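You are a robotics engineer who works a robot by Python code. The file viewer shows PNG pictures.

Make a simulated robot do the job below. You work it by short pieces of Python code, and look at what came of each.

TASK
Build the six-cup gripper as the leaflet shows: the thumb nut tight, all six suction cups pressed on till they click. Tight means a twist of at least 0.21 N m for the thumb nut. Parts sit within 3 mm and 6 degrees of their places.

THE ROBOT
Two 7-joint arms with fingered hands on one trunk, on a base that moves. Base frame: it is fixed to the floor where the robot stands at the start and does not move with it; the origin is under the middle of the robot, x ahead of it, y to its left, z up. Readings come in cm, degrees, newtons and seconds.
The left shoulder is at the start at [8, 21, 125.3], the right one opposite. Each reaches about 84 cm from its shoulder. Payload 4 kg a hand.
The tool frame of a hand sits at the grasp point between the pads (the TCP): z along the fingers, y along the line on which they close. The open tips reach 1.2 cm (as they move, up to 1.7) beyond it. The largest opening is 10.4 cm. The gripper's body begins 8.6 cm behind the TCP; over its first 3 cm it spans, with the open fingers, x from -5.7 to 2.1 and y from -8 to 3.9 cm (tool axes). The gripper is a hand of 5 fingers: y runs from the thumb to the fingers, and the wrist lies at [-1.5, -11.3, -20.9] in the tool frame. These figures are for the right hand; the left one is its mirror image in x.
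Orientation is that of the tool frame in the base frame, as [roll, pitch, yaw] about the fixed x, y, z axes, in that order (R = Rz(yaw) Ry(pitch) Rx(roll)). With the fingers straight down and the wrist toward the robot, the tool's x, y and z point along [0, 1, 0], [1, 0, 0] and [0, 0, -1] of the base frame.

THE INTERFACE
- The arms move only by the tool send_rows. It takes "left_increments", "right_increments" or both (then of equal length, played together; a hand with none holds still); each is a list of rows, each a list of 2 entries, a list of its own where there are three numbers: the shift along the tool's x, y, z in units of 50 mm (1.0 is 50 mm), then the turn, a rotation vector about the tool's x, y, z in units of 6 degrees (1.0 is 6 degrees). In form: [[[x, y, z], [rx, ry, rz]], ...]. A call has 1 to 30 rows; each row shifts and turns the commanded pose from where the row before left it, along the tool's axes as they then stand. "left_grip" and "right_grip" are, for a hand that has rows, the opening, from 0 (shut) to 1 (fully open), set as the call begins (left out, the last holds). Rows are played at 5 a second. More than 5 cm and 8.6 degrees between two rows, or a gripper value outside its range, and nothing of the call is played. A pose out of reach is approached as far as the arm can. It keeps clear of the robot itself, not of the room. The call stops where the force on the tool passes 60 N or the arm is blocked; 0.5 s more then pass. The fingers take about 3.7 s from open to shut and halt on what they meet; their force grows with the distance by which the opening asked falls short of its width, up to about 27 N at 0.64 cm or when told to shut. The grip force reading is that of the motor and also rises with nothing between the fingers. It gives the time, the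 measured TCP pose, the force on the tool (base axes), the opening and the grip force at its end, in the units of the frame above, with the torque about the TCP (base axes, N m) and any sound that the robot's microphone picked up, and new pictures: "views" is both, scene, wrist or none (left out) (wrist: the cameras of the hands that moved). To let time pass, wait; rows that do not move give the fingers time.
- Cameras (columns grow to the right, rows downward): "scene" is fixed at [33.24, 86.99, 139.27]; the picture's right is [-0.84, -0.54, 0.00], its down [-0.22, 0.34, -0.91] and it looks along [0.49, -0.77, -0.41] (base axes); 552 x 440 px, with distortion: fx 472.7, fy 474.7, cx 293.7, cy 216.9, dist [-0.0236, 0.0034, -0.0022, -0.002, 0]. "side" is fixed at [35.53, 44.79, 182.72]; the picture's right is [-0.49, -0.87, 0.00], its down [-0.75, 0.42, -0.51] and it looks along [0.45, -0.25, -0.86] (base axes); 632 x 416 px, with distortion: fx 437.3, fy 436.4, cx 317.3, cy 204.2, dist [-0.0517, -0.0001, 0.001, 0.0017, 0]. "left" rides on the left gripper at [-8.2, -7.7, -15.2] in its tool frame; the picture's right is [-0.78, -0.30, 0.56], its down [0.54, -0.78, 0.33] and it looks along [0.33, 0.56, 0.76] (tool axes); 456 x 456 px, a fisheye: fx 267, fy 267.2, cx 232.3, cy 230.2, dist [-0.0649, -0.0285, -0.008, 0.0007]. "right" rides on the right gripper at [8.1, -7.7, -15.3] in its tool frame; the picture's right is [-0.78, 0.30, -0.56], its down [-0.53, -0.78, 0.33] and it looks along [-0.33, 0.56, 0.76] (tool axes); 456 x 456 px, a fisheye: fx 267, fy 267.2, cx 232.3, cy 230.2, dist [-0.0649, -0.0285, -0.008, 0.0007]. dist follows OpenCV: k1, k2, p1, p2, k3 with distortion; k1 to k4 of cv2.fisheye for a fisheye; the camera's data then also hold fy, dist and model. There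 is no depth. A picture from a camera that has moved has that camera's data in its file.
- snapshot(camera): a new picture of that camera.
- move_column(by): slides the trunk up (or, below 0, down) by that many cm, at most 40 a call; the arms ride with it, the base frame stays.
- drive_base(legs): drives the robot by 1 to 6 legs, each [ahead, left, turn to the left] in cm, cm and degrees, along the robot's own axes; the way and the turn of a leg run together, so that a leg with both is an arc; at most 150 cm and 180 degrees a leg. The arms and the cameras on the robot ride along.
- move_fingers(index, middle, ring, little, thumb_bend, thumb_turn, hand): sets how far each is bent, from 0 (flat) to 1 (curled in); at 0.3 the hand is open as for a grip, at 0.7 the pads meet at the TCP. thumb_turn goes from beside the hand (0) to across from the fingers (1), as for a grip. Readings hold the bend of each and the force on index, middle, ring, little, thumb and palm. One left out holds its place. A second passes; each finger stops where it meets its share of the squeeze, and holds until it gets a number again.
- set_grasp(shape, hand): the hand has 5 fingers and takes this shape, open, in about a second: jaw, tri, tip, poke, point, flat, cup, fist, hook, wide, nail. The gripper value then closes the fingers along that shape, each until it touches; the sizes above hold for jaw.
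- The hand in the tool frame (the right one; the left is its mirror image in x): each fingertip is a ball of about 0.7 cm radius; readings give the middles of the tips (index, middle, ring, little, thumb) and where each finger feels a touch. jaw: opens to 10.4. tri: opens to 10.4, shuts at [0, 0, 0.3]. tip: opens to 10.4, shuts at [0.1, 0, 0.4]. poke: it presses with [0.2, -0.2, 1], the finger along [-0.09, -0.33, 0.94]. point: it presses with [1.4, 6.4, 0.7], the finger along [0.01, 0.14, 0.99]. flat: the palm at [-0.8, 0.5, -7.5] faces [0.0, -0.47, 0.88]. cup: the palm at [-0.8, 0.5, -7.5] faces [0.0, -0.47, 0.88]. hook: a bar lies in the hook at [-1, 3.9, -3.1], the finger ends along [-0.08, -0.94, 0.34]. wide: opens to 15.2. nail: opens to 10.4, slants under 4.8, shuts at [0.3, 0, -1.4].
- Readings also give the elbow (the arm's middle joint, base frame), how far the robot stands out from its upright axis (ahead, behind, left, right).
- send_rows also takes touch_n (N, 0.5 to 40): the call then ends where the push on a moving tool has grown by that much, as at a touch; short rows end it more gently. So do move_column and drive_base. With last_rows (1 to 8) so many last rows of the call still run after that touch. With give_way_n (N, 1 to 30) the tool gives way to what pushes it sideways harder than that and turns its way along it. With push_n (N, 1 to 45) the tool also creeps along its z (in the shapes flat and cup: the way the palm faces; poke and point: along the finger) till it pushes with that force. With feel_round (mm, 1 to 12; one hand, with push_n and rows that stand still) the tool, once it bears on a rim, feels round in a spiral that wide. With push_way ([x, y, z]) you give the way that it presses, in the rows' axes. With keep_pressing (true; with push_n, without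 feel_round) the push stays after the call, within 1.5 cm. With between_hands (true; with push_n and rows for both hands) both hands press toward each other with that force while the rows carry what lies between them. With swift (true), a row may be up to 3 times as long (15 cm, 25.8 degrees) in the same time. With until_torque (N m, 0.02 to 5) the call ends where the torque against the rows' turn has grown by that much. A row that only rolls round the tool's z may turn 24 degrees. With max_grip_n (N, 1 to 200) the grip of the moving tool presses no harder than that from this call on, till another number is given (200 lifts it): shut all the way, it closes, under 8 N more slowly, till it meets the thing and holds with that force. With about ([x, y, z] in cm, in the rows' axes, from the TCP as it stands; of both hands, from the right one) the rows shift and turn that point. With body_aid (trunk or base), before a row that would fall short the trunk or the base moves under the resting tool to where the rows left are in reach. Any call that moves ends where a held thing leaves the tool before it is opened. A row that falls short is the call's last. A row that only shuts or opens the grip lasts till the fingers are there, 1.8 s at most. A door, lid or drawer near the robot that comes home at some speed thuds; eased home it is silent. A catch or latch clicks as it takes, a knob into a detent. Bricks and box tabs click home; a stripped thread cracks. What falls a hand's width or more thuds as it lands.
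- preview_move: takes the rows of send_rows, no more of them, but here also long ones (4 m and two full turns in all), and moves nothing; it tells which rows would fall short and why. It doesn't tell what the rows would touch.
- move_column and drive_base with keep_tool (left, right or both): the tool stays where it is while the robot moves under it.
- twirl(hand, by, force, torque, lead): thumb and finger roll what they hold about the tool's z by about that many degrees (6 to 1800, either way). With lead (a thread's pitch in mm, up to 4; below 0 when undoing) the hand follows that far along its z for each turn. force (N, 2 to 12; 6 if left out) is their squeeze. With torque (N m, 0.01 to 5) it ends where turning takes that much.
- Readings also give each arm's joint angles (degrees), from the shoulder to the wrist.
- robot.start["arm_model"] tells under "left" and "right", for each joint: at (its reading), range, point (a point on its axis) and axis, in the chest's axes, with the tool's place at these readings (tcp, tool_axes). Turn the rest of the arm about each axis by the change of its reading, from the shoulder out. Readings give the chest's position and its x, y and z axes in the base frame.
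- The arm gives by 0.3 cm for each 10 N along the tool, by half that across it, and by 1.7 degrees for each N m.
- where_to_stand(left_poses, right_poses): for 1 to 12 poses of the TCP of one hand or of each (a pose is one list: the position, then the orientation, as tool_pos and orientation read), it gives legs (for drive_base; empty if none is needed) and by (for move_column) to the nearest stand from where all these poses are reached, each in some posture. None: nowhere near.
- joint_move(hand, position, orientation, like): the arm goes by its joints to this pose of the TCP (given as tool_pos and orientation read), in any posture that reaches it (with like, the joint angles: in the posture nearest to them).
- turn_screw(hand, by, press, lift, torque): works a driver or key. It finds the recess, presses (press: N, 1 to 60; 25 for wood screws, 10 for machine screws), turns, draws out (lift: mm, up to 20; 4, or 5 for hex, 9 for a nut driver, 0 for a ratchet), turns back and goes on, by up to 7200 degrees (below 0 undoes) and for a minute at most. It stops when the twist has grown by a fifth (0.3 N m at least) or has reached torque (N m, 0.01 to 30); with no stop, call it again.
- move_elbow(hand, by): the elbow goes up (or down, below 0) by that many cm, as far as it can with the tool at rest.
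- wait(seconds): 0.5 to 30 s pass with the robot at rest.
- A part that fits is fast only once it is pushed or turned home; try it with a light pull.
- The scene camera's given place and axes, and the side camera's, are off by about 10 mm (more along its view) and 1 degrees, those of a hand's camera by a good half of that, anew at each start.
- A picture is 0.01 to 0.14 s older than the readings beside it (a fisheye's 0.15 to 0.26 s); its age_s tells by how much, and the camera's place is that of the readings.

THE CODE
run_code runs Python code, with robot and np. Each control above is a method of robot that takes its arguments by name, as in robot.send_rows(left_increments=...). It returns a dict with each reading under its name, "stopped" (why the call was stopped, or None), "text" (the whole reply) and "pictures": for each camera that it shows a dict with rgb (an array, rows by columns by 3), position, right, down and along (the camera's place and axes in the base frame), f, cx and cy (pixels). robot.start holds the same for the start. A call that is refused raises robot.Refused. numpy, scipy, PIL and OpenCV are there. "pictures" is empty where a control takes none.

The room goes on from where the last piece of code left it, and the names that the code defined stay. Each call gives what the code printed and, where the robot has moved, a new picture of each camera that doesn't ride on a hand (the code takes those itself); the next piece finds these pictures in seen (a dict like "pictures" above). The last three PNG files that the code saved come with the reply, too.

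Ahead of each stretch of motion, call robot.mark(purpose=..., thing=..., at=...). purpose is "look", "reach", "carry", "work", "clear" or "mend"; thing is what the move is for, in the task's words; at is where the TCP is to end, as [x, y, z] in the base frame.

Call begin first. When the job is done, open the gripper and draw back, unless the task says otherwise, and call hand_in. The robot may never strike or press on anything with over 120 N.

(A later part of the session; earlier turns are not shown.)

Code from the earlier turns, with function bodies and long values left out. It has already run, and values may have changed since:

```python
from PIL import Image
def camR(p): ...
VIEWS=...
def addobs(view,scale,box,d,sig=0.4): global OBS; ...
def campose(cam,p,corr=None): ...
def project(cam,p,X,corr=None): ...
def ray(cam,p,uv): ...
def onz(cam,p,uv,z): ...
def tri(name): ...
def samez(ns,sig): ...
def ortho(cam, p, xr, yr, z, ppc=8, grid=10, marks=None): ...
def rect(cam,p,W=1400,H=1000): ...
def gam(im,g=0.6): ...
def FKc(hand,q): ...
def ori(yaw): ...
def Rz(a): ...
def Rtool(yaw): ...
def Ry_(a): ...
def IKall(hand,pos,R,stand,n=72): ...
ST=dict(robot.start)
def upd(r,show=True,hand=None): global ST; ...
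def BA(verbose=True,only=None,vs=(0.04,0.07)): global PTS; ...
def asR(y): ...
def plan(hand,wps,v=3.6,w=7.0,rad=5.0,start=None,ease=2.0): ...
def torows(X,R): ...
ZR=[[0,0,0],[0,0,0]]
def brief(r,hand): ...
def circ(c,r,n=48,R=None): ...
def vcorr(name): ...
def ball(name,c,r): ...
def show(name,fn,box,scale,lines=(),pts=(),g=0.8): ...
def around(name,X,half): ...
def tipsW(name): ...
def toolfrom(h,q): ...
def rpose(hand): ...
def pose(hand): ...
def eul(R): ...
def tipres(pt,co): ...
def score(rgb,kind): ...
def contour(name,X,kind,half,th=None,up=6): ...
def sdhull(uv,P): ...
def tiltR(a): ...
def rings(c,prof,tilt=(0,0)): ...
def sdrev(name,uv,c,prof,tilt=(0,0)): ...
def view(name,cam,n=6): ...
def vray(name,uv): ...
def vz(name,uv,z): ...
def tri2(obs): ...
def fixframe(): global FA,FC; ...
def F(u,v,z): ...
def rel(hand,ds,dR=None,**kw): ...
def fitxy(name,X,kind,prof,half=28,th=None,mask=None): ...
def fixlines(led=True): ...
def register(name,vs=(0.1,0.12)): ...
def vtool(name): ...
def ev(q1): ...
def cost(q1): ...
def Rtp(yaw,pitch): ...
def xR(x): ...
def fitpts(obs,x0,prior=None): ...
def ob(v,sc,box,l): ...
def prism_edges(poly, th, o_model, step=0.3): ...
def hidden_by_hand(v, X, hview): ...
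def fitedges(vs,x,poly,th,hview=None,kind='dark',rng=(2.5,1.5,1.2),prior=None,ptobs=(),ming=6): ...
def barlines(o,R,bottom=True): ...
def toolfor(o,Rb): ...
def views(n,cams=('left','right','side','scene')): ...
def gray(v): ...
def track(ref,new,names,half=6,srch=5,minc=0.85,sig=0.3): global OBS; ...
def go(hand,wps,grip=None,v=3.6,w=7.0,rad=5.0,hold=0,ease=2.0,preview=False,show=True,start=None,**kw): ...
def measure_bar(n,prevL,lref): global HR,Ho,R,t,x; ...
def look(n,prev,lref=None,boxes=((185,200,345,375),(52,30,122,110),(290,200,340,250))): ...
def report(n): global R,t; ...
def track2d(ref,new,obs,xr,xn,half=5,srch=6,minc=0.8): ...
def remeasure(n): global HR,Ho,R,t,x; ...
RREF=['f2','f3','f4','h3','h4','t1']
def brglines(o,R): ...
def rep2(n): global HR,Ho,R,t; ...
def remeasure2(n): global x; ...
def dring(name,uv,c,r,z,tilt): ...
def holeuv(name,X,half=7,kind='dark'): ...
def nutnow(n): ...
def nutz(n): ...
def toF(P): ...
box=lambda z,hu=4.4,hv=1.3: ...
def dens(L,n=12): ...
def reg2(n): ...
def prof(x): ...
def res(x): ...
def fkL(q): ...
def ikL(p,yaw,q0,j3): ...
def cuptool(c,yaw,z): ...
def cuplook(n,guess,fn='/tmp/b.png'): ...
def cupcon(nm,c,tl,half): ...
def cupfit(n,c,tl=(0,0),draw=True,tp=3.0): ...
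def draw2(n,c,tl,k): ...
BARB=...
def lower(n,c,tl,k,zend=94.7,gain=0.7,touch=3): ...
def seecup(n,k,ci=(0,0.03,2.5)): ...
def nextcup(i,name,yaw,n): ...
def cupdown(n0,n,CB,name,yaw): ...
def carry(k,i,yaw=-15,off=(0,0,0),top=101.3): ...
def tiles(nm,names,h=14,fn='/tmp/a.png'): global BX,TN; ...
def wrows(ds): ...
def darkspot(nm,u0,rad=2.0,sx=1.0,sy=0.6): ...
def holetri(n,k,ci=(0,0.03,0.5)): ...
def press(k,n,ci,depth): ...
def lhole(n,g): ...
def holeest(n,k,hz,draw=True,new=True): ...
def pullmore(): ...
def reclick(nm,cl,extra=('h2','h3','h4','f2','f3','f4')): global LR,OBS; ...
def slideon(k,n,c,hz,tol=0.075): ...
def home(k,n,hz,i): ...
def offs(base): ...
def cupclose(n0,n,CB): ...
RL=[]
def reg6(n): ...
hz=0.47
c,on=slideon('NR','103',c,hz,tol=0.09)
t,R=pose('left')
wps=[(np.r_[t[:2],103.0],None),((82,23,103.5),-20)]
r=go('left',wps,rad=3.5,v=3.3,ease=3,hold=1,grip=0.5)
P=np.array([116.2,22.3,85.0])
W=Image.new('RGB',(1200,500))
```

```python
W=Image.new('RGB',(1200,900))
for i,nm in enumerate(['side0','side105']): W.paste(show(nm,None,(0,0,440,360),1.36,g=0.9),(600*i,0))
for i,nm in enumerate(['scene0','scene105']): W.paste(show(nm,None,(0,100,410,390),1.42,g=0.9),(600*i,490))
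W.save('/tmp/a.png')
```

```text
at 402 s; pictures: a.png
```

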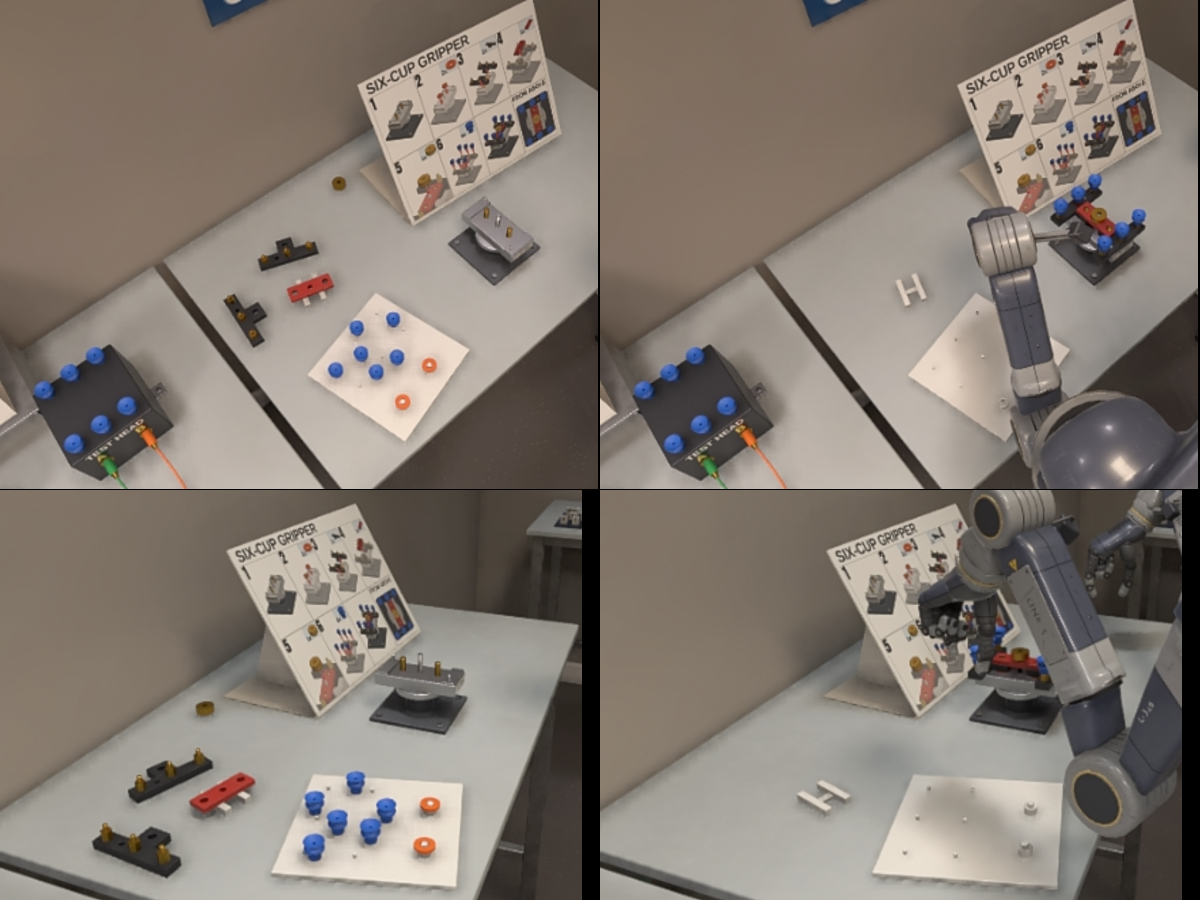

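Request:
hand_in()

```text
Handed in.
```

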